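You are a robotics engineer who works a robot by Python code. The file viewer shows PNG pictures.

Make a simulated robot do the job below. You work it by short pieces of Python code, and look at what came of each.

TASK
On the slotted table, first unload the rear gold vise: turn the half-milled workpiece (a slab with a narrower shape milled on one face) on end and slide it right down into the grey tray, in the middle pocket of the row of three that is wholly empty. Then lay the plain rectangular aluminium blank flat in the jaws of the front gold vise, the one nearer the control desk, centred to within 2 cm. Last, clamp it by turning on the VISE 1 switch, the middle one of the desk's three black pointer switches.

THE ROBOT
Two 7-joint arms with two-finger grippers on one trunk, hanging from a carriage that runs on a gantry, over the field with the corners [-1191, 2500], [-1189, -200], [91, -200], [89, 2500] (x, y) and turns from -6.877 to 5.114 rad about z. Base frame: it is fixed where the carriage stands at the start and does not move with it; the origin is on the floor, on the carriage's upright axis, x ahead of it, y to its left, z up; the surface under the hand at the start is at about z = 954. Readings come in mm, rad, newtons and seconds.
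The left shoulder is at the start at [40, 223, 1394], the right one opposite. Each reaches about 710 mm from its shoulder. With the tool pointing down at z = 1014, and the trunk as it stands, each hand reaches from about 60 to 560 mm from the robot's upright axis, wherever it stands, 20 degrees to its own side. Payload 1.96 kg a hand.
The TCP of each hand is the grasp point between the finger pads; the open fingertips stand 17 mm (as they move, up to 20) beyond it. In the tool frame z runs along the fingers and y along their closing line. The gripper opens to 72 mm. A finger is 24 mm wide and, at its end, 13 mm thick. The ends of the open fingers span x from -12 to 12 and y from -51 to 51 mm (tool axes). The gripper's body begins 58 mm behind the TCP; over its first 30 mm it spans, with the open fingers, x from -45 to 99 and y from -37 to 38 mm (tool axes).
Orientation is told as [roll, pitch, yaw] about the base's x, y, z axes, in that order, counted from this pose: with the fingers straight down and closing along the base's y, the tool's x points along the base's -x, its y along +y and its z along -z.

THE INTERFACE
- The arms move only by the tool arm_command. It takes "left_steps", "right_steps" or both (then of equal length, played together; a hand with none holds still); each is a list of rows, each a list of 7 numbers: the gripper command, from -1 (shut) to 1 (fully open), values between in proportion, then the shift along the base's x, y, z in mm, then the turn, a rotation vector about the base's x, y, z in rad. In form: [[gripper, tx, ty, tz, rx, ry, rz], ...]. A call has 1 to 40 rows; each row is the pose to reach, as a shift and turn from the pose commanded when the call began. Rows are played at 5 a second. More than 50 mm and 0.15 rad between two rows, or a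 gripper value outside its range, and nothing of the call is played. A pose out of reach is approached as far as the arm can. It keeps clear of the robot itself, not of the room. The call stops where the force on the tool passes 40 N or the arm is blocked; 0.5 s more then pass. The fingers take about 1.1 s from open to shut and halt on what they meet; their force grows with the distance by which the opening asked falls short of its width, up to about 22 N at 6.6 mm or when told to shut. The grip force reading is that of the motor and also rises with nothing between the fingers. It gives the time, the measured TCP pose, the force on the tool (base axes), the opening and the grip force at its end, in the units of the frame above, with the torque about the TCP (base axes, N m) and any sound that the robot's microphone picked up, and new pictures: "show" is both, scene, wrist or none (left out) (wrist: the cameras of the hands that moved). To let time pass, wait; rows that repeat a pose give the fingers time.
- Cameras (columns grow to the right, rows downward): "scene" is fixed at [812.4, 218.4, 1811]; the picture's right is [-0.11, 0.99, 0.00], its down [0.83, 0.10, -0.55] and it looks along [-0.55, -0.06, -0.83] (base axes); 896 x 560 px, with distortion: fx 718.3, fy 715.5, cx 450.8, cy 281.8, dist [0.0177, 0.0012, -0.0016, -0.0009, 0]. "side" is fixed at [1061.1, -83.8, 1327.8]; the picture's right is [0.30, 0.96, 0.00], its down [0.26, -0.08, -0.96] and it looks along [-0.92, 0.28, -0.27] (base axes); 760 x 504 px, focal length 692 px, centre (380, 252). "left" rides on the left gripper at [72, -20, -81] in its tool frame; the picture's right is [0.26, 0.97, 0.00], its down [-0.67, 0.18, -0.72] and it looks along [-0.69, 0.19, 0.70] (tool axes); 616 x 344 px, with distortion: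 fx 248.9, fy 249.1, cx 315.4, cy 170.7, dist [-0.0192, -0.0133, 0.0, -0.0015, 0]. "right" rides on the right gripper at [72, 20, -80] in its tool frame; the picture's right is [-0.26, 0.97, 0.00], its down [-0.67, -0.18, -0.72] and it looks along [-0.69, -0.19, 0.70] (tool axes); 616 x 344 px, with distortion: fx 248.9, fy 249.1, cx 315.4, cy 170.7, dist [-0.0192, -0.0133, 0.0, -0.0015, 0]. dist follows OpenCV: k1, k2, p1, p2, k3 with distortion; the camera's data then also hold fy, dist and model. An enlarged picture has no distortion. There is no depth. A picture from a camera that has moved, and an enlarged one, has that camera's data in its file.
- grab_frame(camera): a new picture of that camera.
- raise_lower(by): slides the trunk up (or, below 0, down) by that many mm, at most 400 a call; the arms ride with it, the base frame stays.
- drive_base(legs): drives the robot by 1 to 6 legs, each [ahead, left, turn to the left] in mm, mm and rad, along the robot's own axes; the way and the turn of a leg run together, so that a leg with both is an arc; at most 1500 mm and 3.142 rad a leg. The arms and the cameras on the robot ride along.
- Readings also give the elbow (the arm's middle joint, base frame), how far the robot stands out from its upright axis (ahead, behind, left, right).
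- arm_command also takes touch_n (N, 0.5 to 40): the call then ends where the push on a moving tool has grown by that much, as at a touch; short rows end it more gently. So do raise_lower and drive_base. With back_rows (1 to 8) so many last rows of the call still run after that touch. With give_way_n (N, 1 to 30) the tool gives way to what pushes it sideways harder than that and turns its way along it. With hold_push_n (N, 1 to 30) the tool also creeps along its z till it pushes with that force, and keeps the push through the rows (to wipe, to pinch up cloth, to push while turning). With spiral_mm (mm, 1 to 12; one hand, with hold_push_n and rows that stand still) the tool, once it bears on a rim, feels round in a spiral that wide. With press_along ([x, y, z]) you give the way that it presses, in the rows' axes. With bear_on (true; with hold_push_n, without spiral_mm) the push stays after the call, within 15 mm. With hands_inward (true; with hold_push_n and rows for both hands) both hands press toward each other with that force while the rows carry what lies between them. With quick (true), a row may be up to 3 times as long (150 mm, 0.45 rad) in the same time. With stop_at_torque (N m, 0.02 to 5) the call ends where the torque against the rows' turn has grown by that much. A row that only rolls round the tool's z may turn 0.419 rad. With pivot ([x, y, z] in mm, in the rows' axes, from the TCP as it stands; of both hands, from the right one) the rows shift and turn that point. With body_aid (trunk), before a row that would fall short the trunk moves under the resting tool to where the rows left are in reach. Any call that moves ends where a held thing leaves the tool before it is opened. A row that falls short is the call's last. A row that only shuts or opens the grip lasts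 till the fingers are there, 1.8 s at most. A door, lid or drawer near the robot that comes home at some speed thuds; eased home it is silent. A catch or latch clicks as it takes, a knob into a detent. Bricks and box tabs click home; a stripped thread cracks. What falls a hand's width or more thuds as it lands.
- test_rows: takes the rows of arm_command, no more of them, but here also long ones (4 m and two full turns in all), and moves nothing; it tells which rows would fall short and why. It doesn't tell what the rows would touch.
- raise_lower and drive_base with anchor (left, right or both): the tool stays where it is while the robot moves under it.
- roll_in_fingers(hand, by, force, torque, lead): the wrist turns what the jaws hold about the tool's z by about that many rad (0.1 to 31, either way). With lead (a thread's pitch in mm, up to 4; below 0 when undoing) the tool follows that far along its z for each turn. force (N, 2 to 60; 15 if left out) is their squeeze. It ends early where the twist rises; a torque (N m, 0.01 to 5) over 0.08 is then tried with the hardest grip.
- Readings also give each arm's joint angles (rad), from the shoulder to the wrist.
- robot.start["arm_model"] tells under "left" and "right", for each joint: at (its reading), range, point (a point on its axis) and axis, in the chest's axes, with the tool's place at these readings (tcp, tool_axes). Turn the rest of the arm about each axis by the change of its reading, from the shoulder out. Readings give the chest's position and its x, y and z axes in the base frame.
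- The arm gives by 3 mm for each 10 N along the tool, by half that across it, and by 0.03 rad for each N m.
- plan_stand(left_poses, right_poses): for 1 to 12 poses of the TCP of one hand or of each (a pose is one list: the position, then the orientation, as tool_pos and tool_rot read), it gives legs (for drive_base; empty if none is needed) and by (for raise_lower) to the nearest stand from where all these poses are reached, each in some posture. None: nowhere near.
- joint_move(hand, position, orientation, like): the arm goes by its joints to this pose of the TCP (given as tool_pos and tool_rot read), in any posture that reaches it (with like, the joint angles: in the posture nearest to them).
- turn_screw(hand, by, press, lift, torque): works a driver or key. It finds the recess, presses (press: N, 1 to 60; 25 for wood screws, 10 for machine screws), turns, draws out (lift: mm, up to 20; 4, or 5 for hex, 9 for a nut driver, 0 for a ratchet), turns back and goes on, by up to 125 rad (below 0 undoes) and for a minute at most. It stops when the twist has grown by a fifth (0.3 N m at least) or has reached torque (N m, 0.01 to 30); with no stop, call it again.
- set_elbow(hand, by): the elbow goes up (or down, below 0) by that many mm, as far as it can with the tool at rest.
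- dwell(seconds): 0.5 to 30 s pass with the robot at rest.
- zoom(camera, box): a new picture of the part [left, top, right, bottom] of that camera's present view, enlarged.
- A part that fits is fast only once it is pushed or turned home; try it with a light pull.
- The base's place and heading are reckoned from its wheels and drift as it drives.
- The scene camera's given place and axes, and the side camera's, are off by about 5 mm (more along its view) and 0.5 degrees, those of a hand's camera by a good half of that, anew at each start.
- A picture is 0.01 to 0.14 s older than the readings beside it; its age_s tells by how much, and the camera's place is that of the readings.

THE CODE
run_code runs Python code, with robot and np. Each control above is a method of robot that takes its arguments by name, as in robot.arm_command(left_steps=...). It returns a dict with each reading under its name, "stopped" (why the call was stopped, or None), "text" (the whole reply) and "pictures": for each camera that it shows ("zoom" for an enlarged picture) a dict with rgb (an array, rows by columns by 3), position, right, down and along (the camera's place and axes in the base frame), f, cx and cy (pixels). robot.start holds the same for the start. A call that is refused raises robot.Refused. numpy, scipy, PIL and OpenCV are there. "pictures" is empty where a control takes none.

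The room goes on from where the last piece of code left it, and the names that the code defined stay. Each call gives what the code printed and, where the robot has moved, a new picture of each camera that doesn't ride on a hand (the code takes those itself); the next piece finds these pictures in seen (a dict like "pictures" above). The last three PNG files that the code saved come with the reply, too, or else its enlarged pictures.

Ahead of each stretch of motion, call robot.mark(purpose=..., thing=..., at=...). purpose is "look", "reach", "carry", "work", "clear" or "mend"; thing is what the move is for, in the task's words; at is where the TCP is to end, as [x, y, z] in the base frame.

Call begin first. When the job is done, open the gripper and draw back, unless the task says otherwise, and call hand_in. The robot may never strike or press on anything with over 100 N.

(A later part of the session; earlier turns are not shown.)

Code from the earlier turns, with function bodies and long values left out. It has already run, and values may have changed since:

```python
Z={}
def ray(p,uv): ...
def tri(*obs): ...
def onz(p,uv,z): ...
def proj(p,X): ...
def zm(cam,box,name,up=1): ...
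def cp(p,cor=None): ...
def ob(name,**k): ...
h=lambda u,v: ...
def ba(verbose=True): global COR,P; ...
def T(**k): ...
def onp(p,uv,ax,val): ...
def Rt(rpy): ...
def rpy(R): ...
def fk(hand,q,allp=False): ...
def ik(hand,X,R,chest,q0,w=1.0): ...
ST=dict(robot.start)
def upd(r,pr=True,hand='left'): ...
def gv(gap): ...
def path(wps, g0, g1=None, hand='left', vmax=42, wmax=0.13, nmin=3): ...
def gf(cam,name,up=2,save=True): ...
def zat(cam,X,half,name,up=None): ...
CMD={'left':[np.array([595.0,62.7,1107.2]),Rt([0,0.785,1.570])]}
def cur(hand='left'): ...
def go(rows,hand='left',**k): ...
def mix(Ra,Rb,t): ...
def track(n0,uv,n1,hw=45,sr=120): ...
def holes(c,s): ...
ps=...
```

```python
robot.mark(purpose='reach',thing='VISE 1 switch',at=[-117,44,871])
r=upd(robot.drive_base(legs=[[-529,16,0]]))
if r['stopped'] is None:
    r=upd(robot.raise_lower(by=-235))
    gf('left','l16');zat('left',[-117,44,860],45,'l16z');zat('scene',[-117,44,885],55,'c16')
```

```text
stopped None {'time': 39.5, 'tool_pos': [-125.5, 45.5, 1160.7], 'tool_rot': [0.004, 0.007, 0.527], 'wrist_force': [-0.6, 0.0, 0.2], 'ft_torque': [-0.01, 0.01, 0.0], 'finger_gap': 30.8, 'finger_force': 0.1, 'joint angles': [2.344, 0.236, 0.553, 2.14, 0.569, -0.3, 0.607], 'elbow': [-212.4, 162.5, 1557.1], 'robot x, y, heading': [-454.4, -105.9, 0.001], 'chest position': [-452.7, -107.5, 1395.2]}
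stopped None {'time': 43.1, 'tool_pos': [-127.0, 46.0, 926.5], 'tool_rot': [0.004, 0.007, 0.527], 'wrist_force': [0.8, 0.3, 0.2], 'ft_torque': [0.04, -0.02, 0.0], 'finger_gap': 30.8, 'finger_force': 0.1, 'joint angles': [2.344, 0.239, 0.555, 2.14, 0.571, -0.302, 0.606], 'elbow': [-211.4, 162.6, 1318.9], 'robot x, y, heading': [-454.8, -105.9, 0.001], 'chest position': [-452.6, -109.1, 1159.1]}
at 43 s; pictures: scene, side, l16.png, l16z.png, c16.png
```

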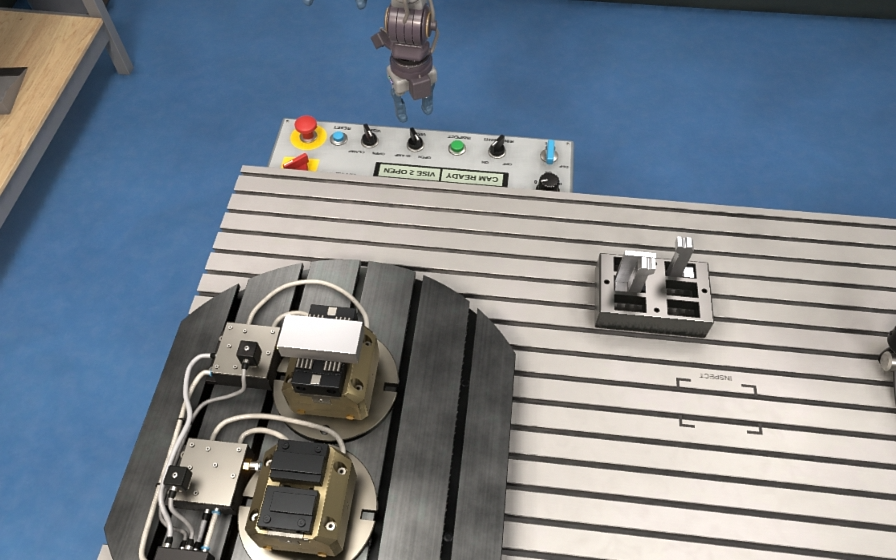

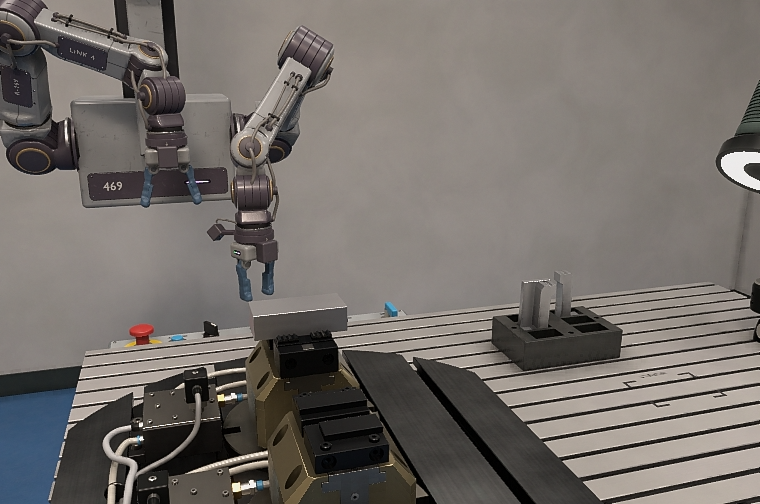

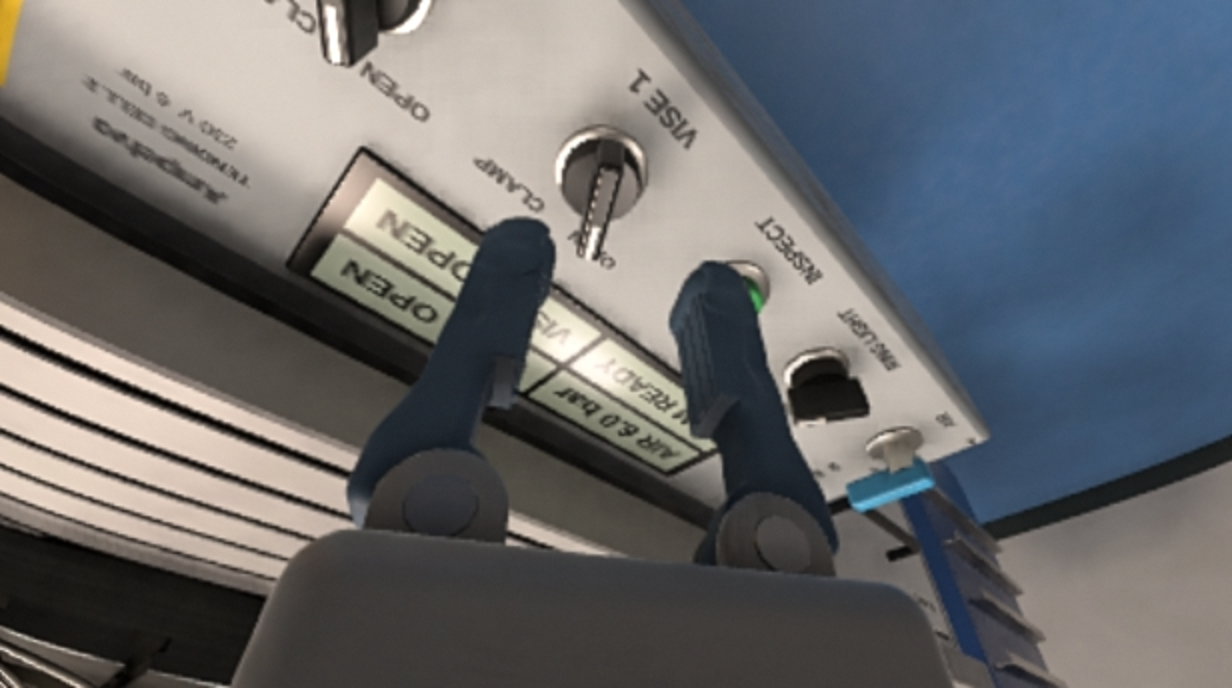

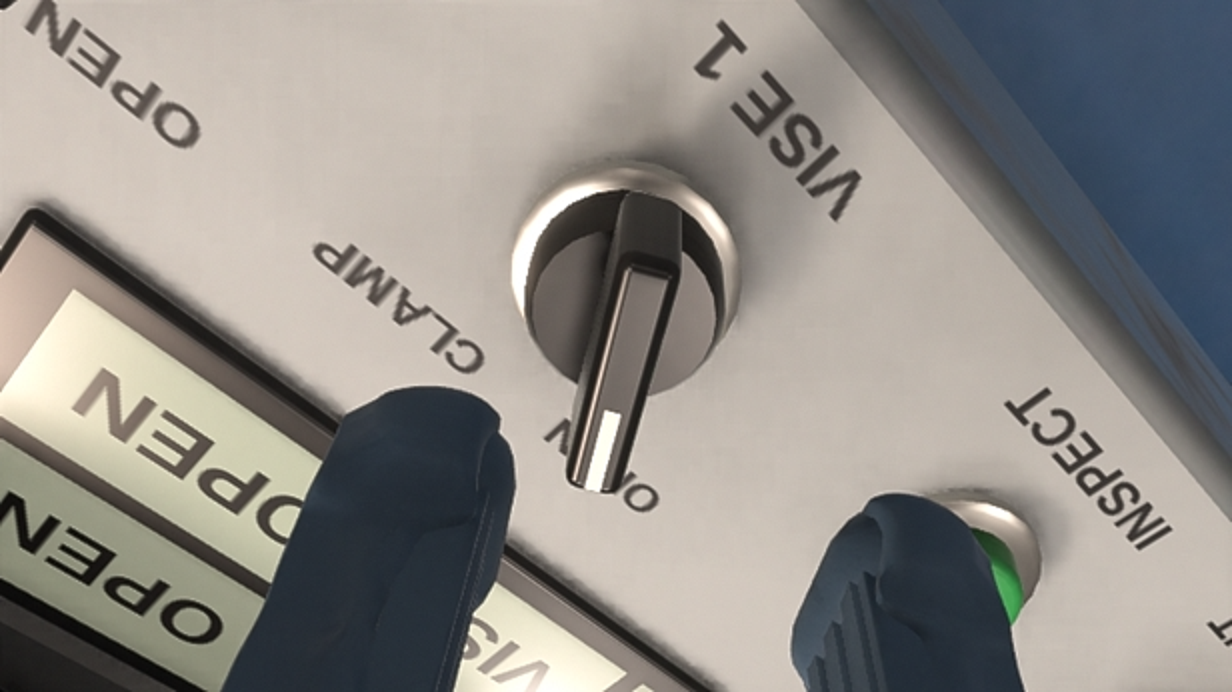

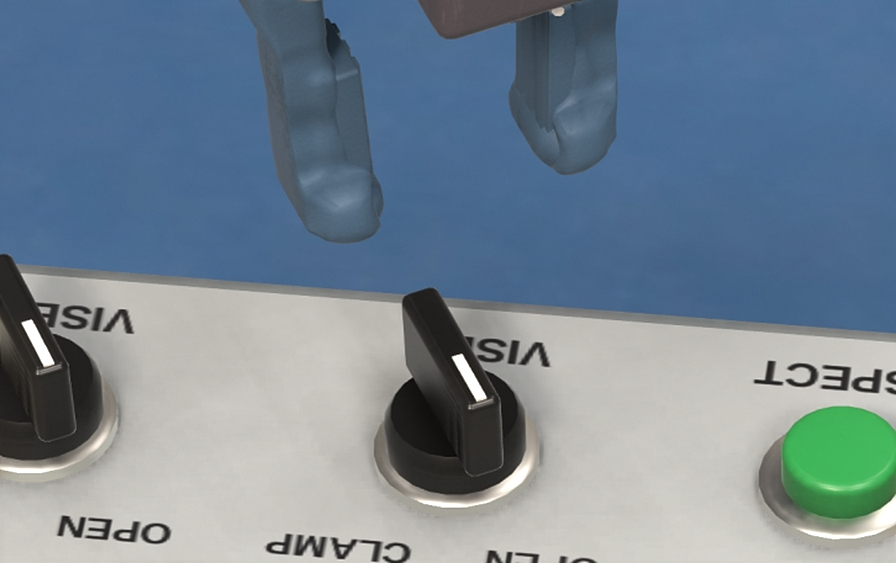

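```python
Xr=np.array(ST['left_tool_pos']);Rr=Rt(ST['left_tool_rot'])
print('cam in tool',Rr.T@(Z['l16z']['position']-Xr))
for z in (865,867,869):
    e0=onp('l16z',h(648,262),2,z);e1=onp('l16z',h(592,492),2,z);m0=onp('l16z',h(612,411),2,z)
    print(z,e0,e1,m0,(e0+e1)/2,np.linalg.norm(e1-e0),np.degrees(np.arctan2(*(e1-e0)[1::-1])))
print('fixed',onp('c16',(418,292),2,867),onp('c16',(482,404),2,867),onp('c16',(458,355),2,867))
print('blade bottom',onp('c16',(485,472),0,-102),onp('s',(197,358),0,-102))
A=onp('l16',h(330,62)and h(337,64),2,867);Bm=onp('l16',h(591,256),2,867);print(A,Bm,np.linalg.norm(A-Bm))
zat('side',[-122,44,925],55,'s16');zat('scene',[-122,44,930],50,'c16b')
```

```text
cam in tool [ 71.8 -20.9 -79.2]
865 [-130.5   37.   865. ] [-100.6   54.9  865. ] [-112.3   48.   865. ] [-115.6   46.   865. ] 34.867604869375256 31.00766436348756
867 [-131.3   36.3  867. ] [-101.8   54.   867. ] [-113.3   47.2  867. ] [-116.5   45.2  867. ] 34.36772121556743 31.00766436348754
869 [-132.    35.7  869. ] [-103.    53.1  869. ] [-114.2   46.4  869. ] [-117.5   44.4  869. ] 33.86783756175958 31.007664363487553
fixed [-131.4   34.8  867. ] [-102.6   51.5  867. ] [-115.2   45.   867. ]
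blade bottom [-102.    51.4  848.9] [-102.   -34.5  847.1]
[-102.1  -31.9  867. ] [-103.7   53.6  867. ] 85.43559955215899
at 43 s; pictures: s16.png, c16b.png
```

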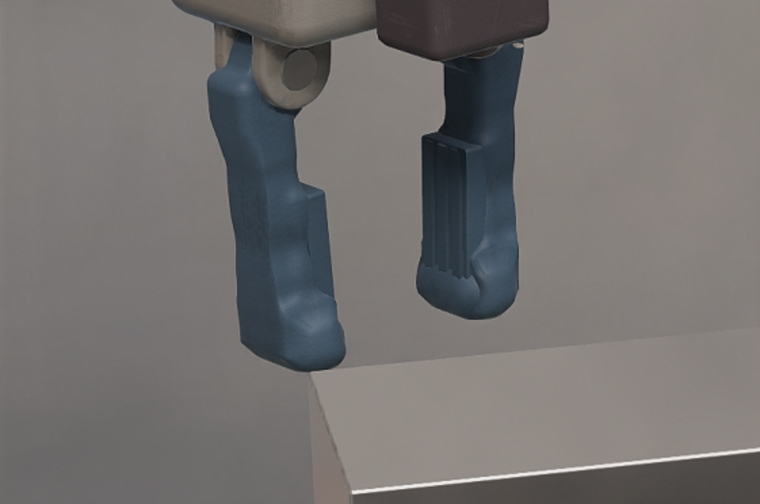

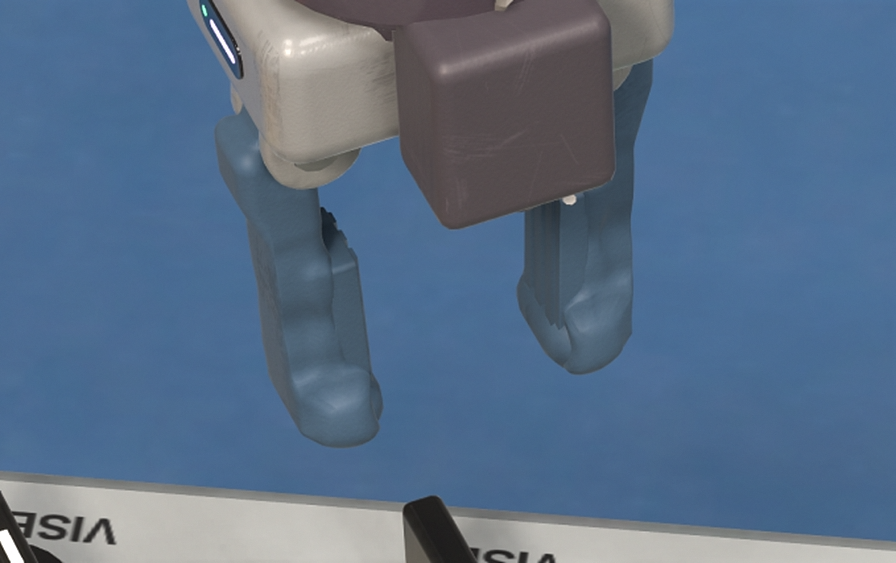

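```python
f1=T(s16=(467,276),c16b=(558,328));f2=T(s16=(324,191),c16b=(354,251));print(f1,f2)
t1=Rr.T@(f1[0]-Xr);t2=Rr.T@(f2[0]-Xr);print(t1,t2)
CMD['left']=[Xr.copy(),Rt([0,0,0.524])]
off=Rr@np.array([(t1[0]+t2[0])/2+7,(t1[1]+t2[1])/2+1.0,(t1[2]+t2[2])/2+1.5]);print('true-reading',off)
Xs=np.array([-116.8,43.6,872])-off;print(Xs)
if np.linalg.norm(off)<5:
    robot.mark(purpose='reach',thing='VISE 1 switch',at=Xs.tolist())
    Rs=Rt([0,0,0.524])
    go(path([(Xs+[-0.5,0,22],Rs),(Xs,Rs)],gv(30),gv(24),vmax=18))
    zat('left',[-117,44,865],40,'l17');zat('scene',[-117,44,865],45,'c17')
```

```text
(array([-128.1,   62.6,  915. ]), [0.2, 0.2]) (array([-113.2,   30.3,  942.9]), [0.9, 0.9])
[-7.5 14.9 11.5] [ -3.9 -20.4 -16.5]
true-reading [-0.2 -2.2  1. ]
[-116.6   45.8  871. ]
stopped None {'time': 44.9, 'tool_pos': [-115.1, 45.2, 871.2], 'tool_rot': [0.007, 0.007, 0.53], 'wrist_force': [0.0, -0.7, 0.5], 'ft_torque': [-0.02, -0.05, -0.01], 'finger_gap': 23.8, 'finger_force': 0.1, 'joint angles': [2.145, 0.183, 0.501, 2.016, 0.524, -0.197, 0.564], 'elbow': [-184.5, 150.3, 1282.8], "left joints allow a turn about the tool's z of": [3.84, -2.618], 'robot x, y, heading': [-454.8, -105.9, 0.001], 'chest position': [-452.6, -109.1, 1159.1]}
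cmd [-116.6   45.8  871. ] [0.0, 0.0, 0.524]
at 45 s; pictures: scene, side, l17.png, c17.png
```

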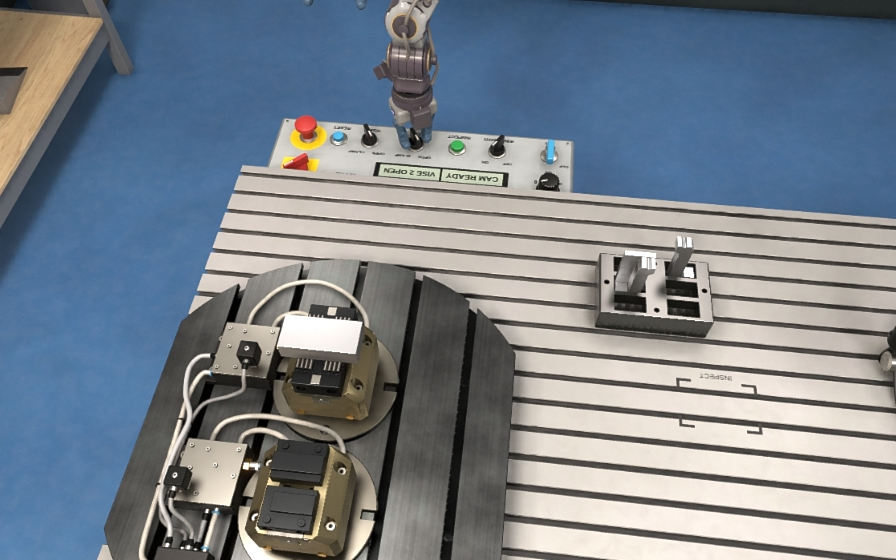

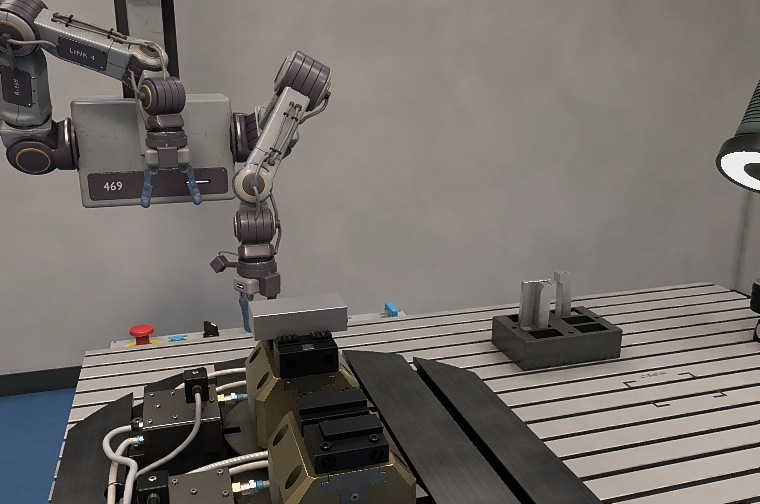

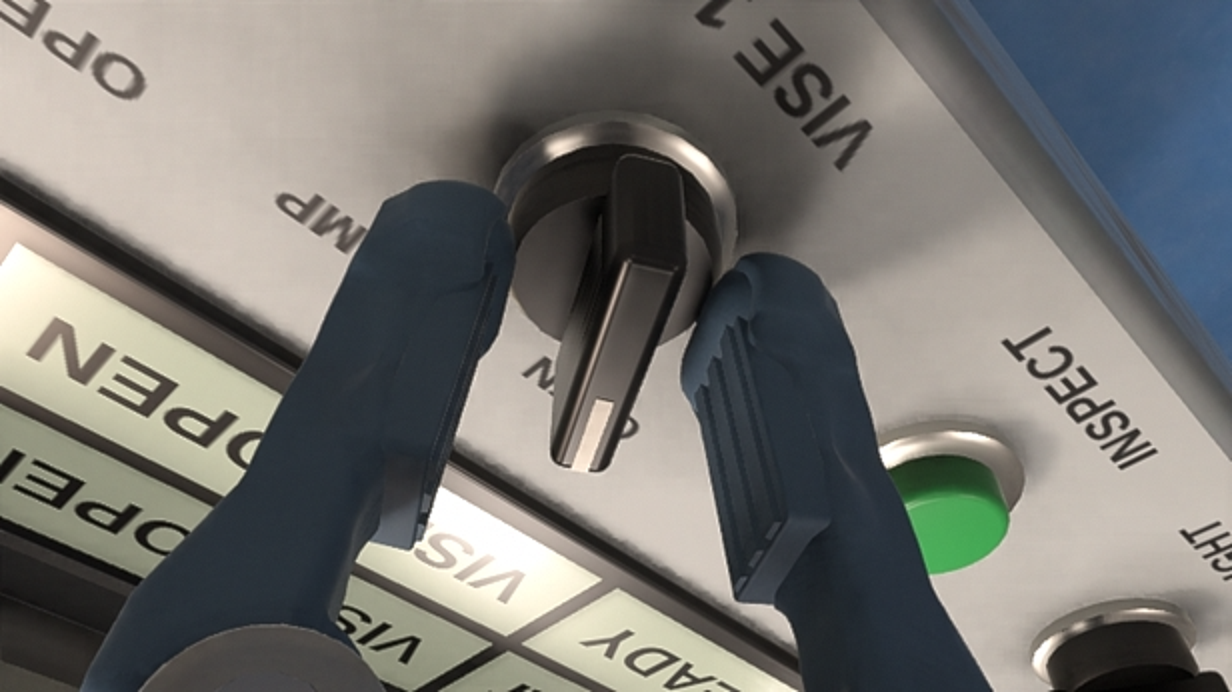

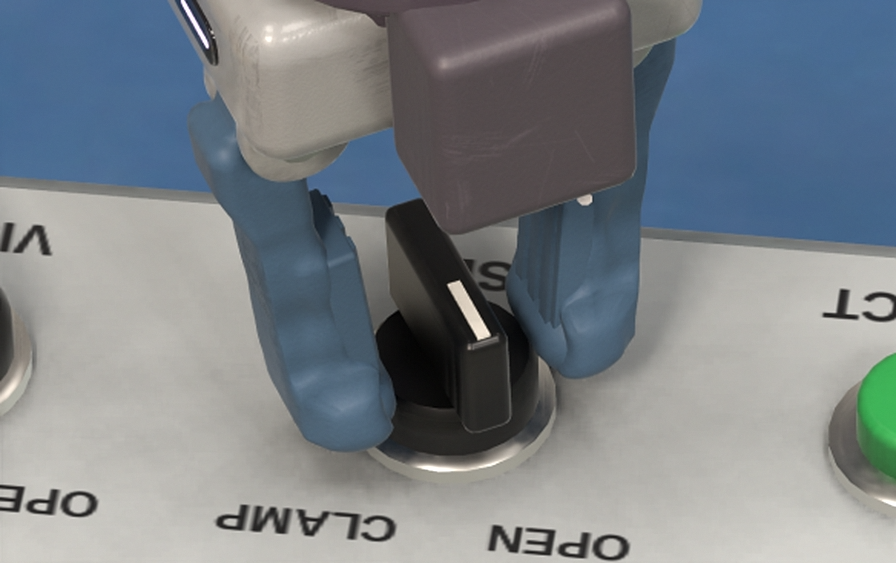

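```python
robot.mark(purpose='work',thing='VISE 1 switch',at=Xs.tolist())
go([[-1,-0.8,0.4,0,0,0,0]])
if 3<ST['left_finger_gap']<12:
    r=go([[-1,0,0,0,0,0,-a] for a in (.06,.16,.28,.40,.52,.64,.76,.86,.94,1.0,1.047)],stop_at_torque=0.6)
    print([l for l in r['text'].split('\n') if 'right' not in l][-6:])
zat('left',[-110,44,860],70,'l18');zat('scene',[-117,44,865],45,'c18');zat('scene',[428,22,1080],55,'c18v')
```

```text
stopped None {'time': 45.9, 'tool_pos': [-115.2, 45.8, 871.0], 'tool_rot': [0.005, 0.006, 0.527], 'wrist_force': [1.1, 0.2, 3.5], 'ft_torque': [0.01, -0.03, -0.02], 'finger_gap': 7.9, 'finger_force': 21.9, 'joint angles': [2.15, 0.187, 0.503, 2.023, 0.525, -0.194, 0.565], 'elbow': [-184.1, 152.2, 1283.3], "left joints allow a turn about the tool's z of": [3.84, -2.618], 'robot x, y, heading': [-454.7, -105.9, 0.001], 'chest position': [-452.3, -108.9, 1159.1]}
cmd [-117.4   46.2  871. ] [0.0, 0.0, 0.524]
stopped None {'time': 48.5, 'tool_pos': [-115.8, 43.4, 871.1], 'tool_rot': [0.002, 0.007, -0.515], 'wrist_force': [2.1, -0.7, 3.0], 'ft_torque': [0.02, 0.01, 0.02], 'finger_gap': 7.9, 'finger_force': 21.7, 'joint angles': [2.21, 0.061, 0.379, 2.033, 0.347, -0.215, -0.407], 'elbow': [-187.3, 120.7, 1295.4], "left joints allow a turn about the tool's z of": [2.793, -3.665], 'robot x, y, heading': [-454.8, -105.8, 0.001], 'chest position': [-452.1, -109.3, 1159.1]}
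cmd [-117.4   46.2  871. ] [0.0, 0.0, -0.523]
['trunk travel left (down, up): [-483.0, 357.0]', 'robot x, y, heading: [-454.8, -105.8, 0.001]', 'stands out: [385.0, 94.0, 288.0, 281.0]', 'chest position: [-452.1, -109.3, 1159.1]', 'chest axes: [[1.0, 0.0024, 0.0004], [-0.0024, 1.0, -0.0002], [-0.0004, 0.0002, 1.0]]', 'heard: click']
at 49 s; pictures: scene, side, l18.png, c18.png, c18v.png
```

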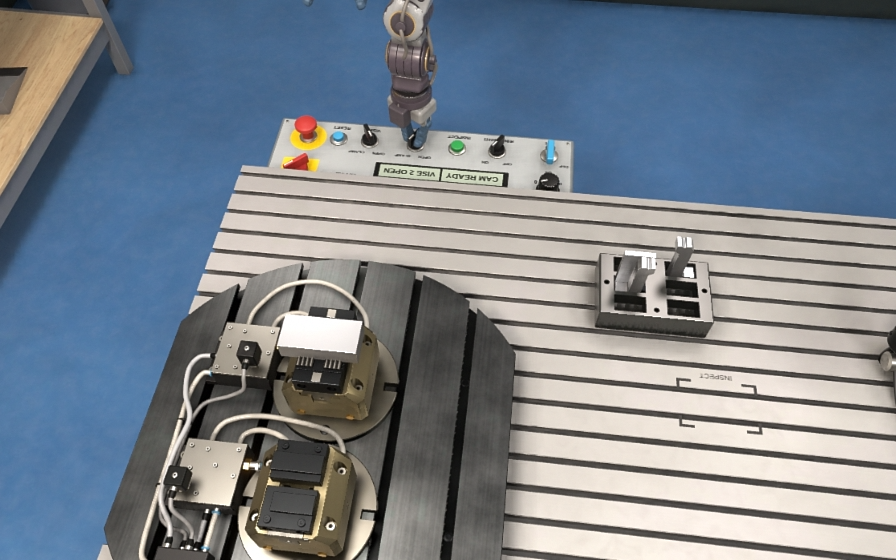

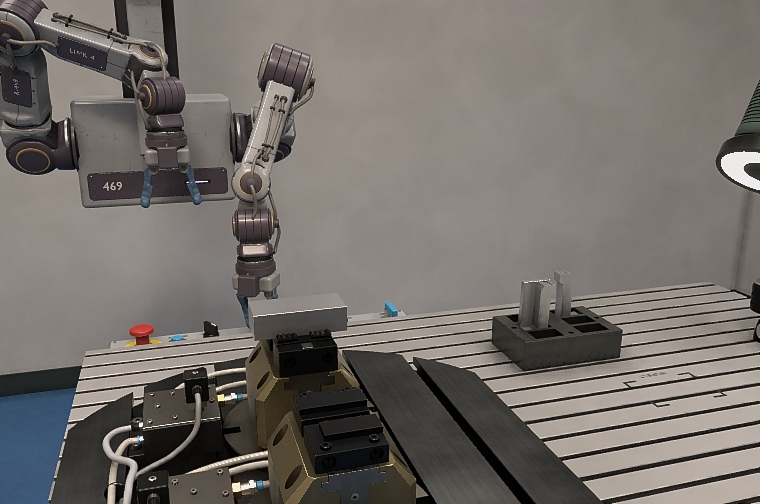

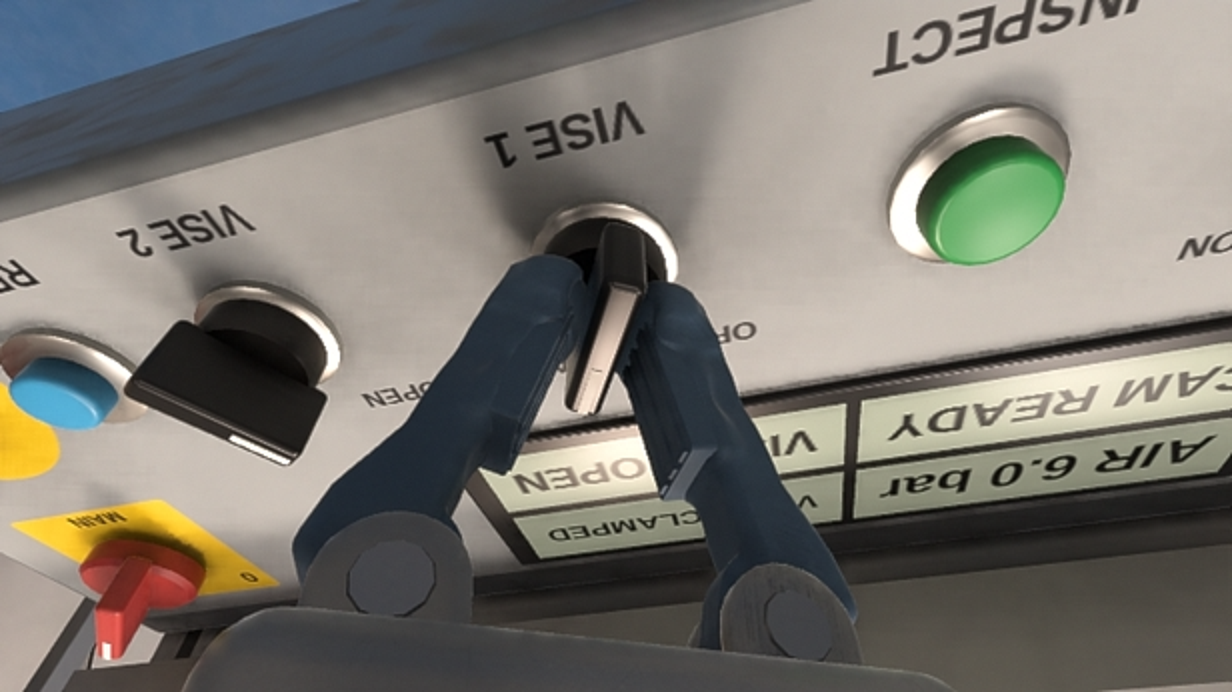

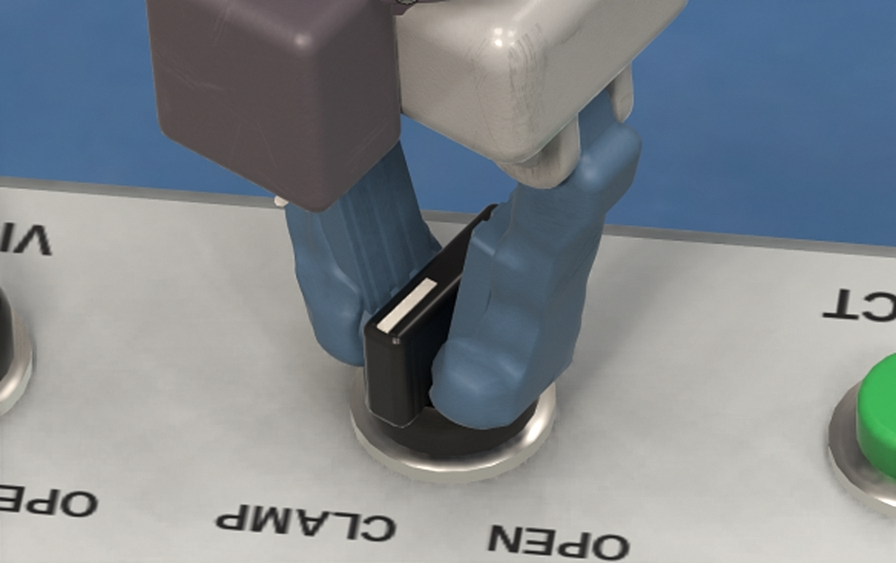

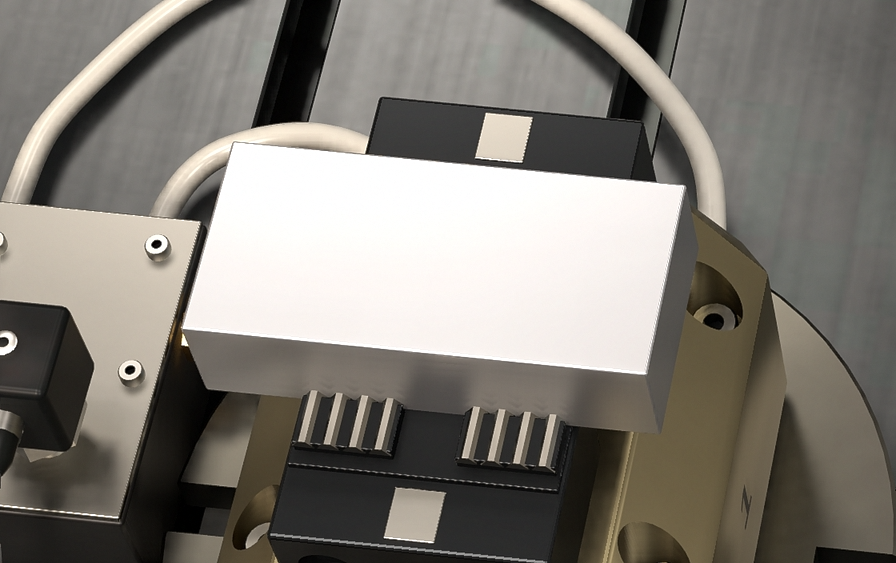

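```python
X0,Ra=cur();Xe=X0+[-10,10,120]
robot.mark(purpose='clear',thing='VISE 1 switch',at=Xe.tolist())
rows=path([(X0+[0,0,40],Ra),(Xe,Ra)],gv(28),1,vmax=30)
go([[gv(28),0,0,0,0,0,0]]+rows)
zat('left',[-80,44,850],110,'l19');zm('scene',[580,220,730,350],'c19');zat('side',[428,22,1085],42,'s19')
```

```text
stopped None {'time': 52.0, 'tool_pos': [-125.3, 58.4, 989.8], 'tool_rot': [0.004, 0.006, -0.517], 'wrist_force': [0.3, 0.7, 0.0], 'ft_torque': [-0.05, 0.01, 0.0], 'finger_gap': 71.6, 'finger_force': 0.1, 'joint angles': [2.639, 0.168, 0.417, 2.183, 0.393, -0.513, -0.414], 'elbow': [-266.8, 146.7, 1374.9], "left joints allow a turn about the tool's z of": [2.618, -3.491], 'robot x, y, heading': [-454.8, -105.9, 0.001], 'chest position': [-452.5, -109.1, 1159.1]}
cmd [-127.4   56.2  991. ] [0.0, 0.0, -0.523]
at 52 s; pictures: scene, side, l19.png, c19.png, s19.png
```

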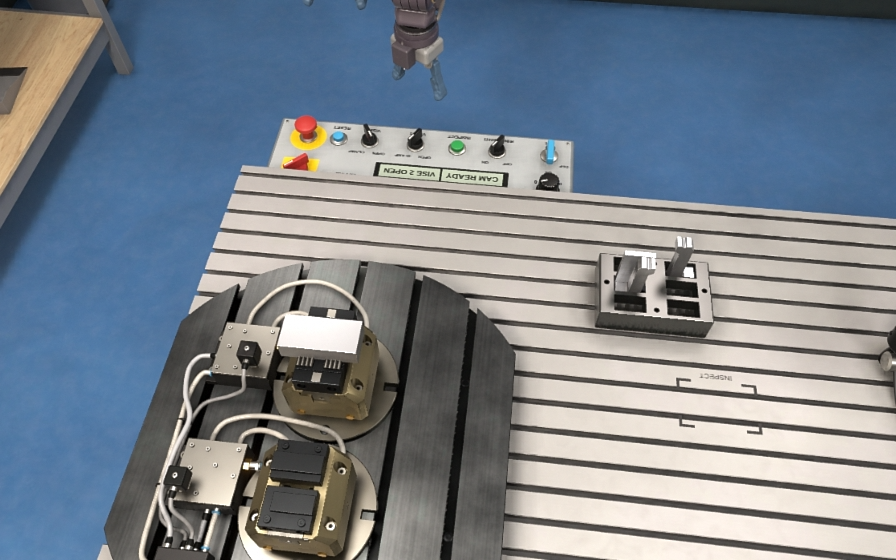

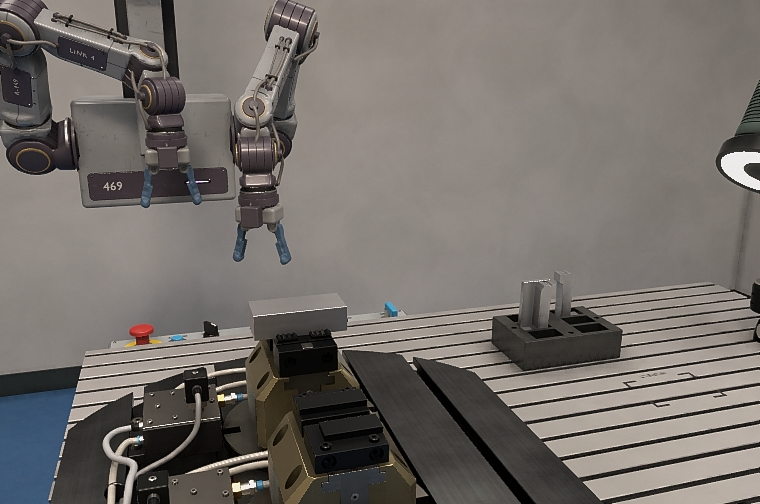

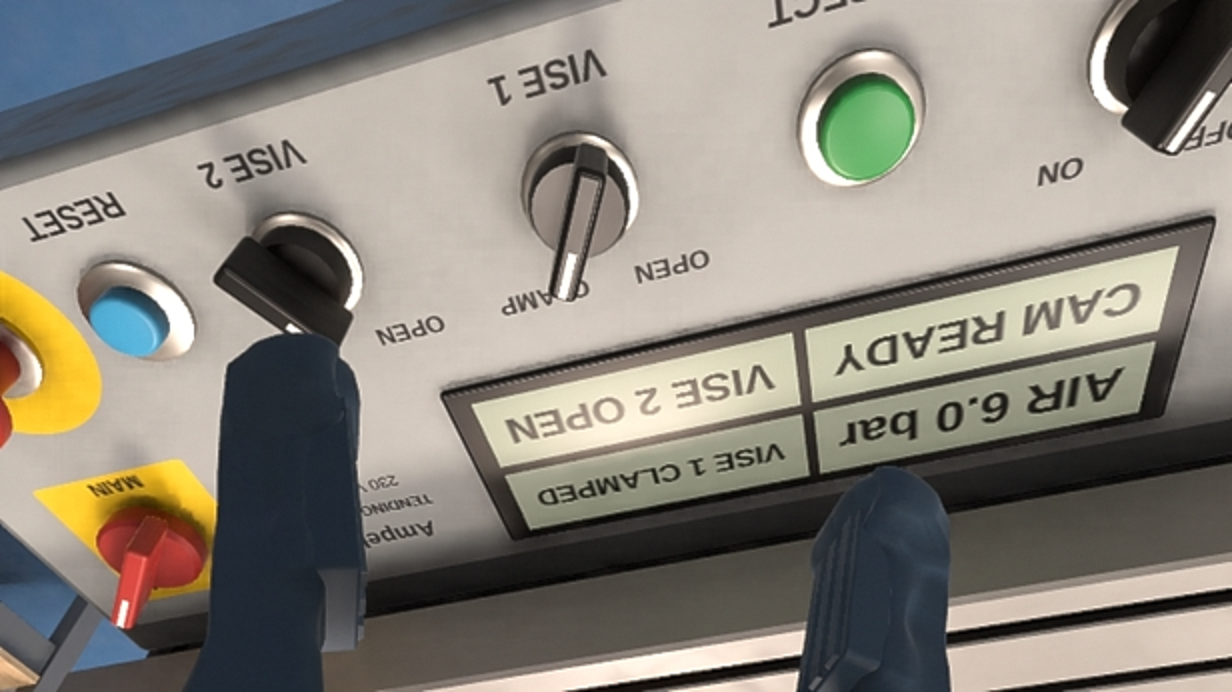

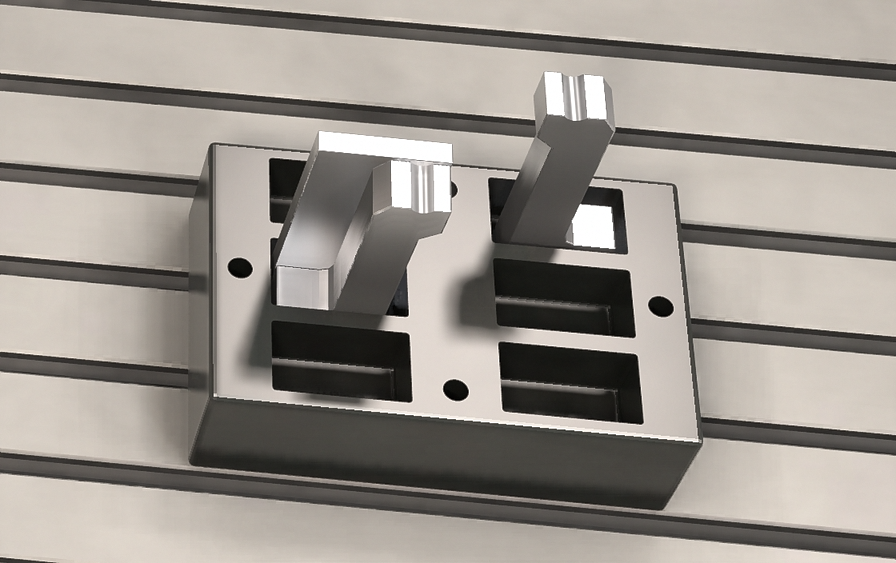

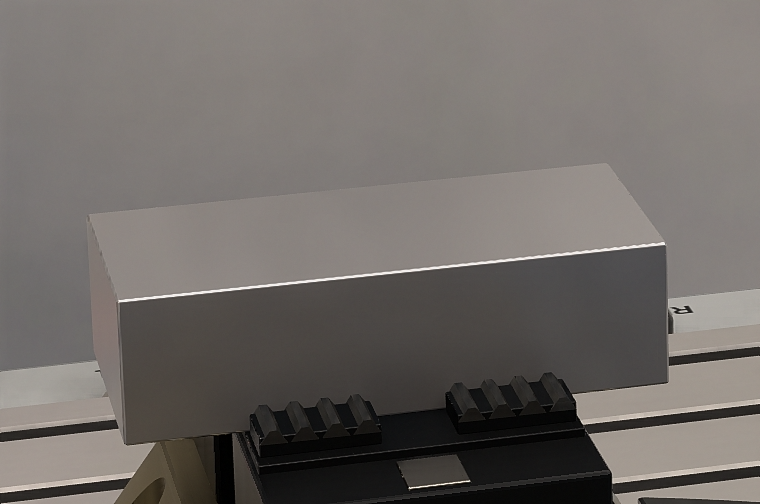

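Request:
hand_in()

```text
Handed in.
```

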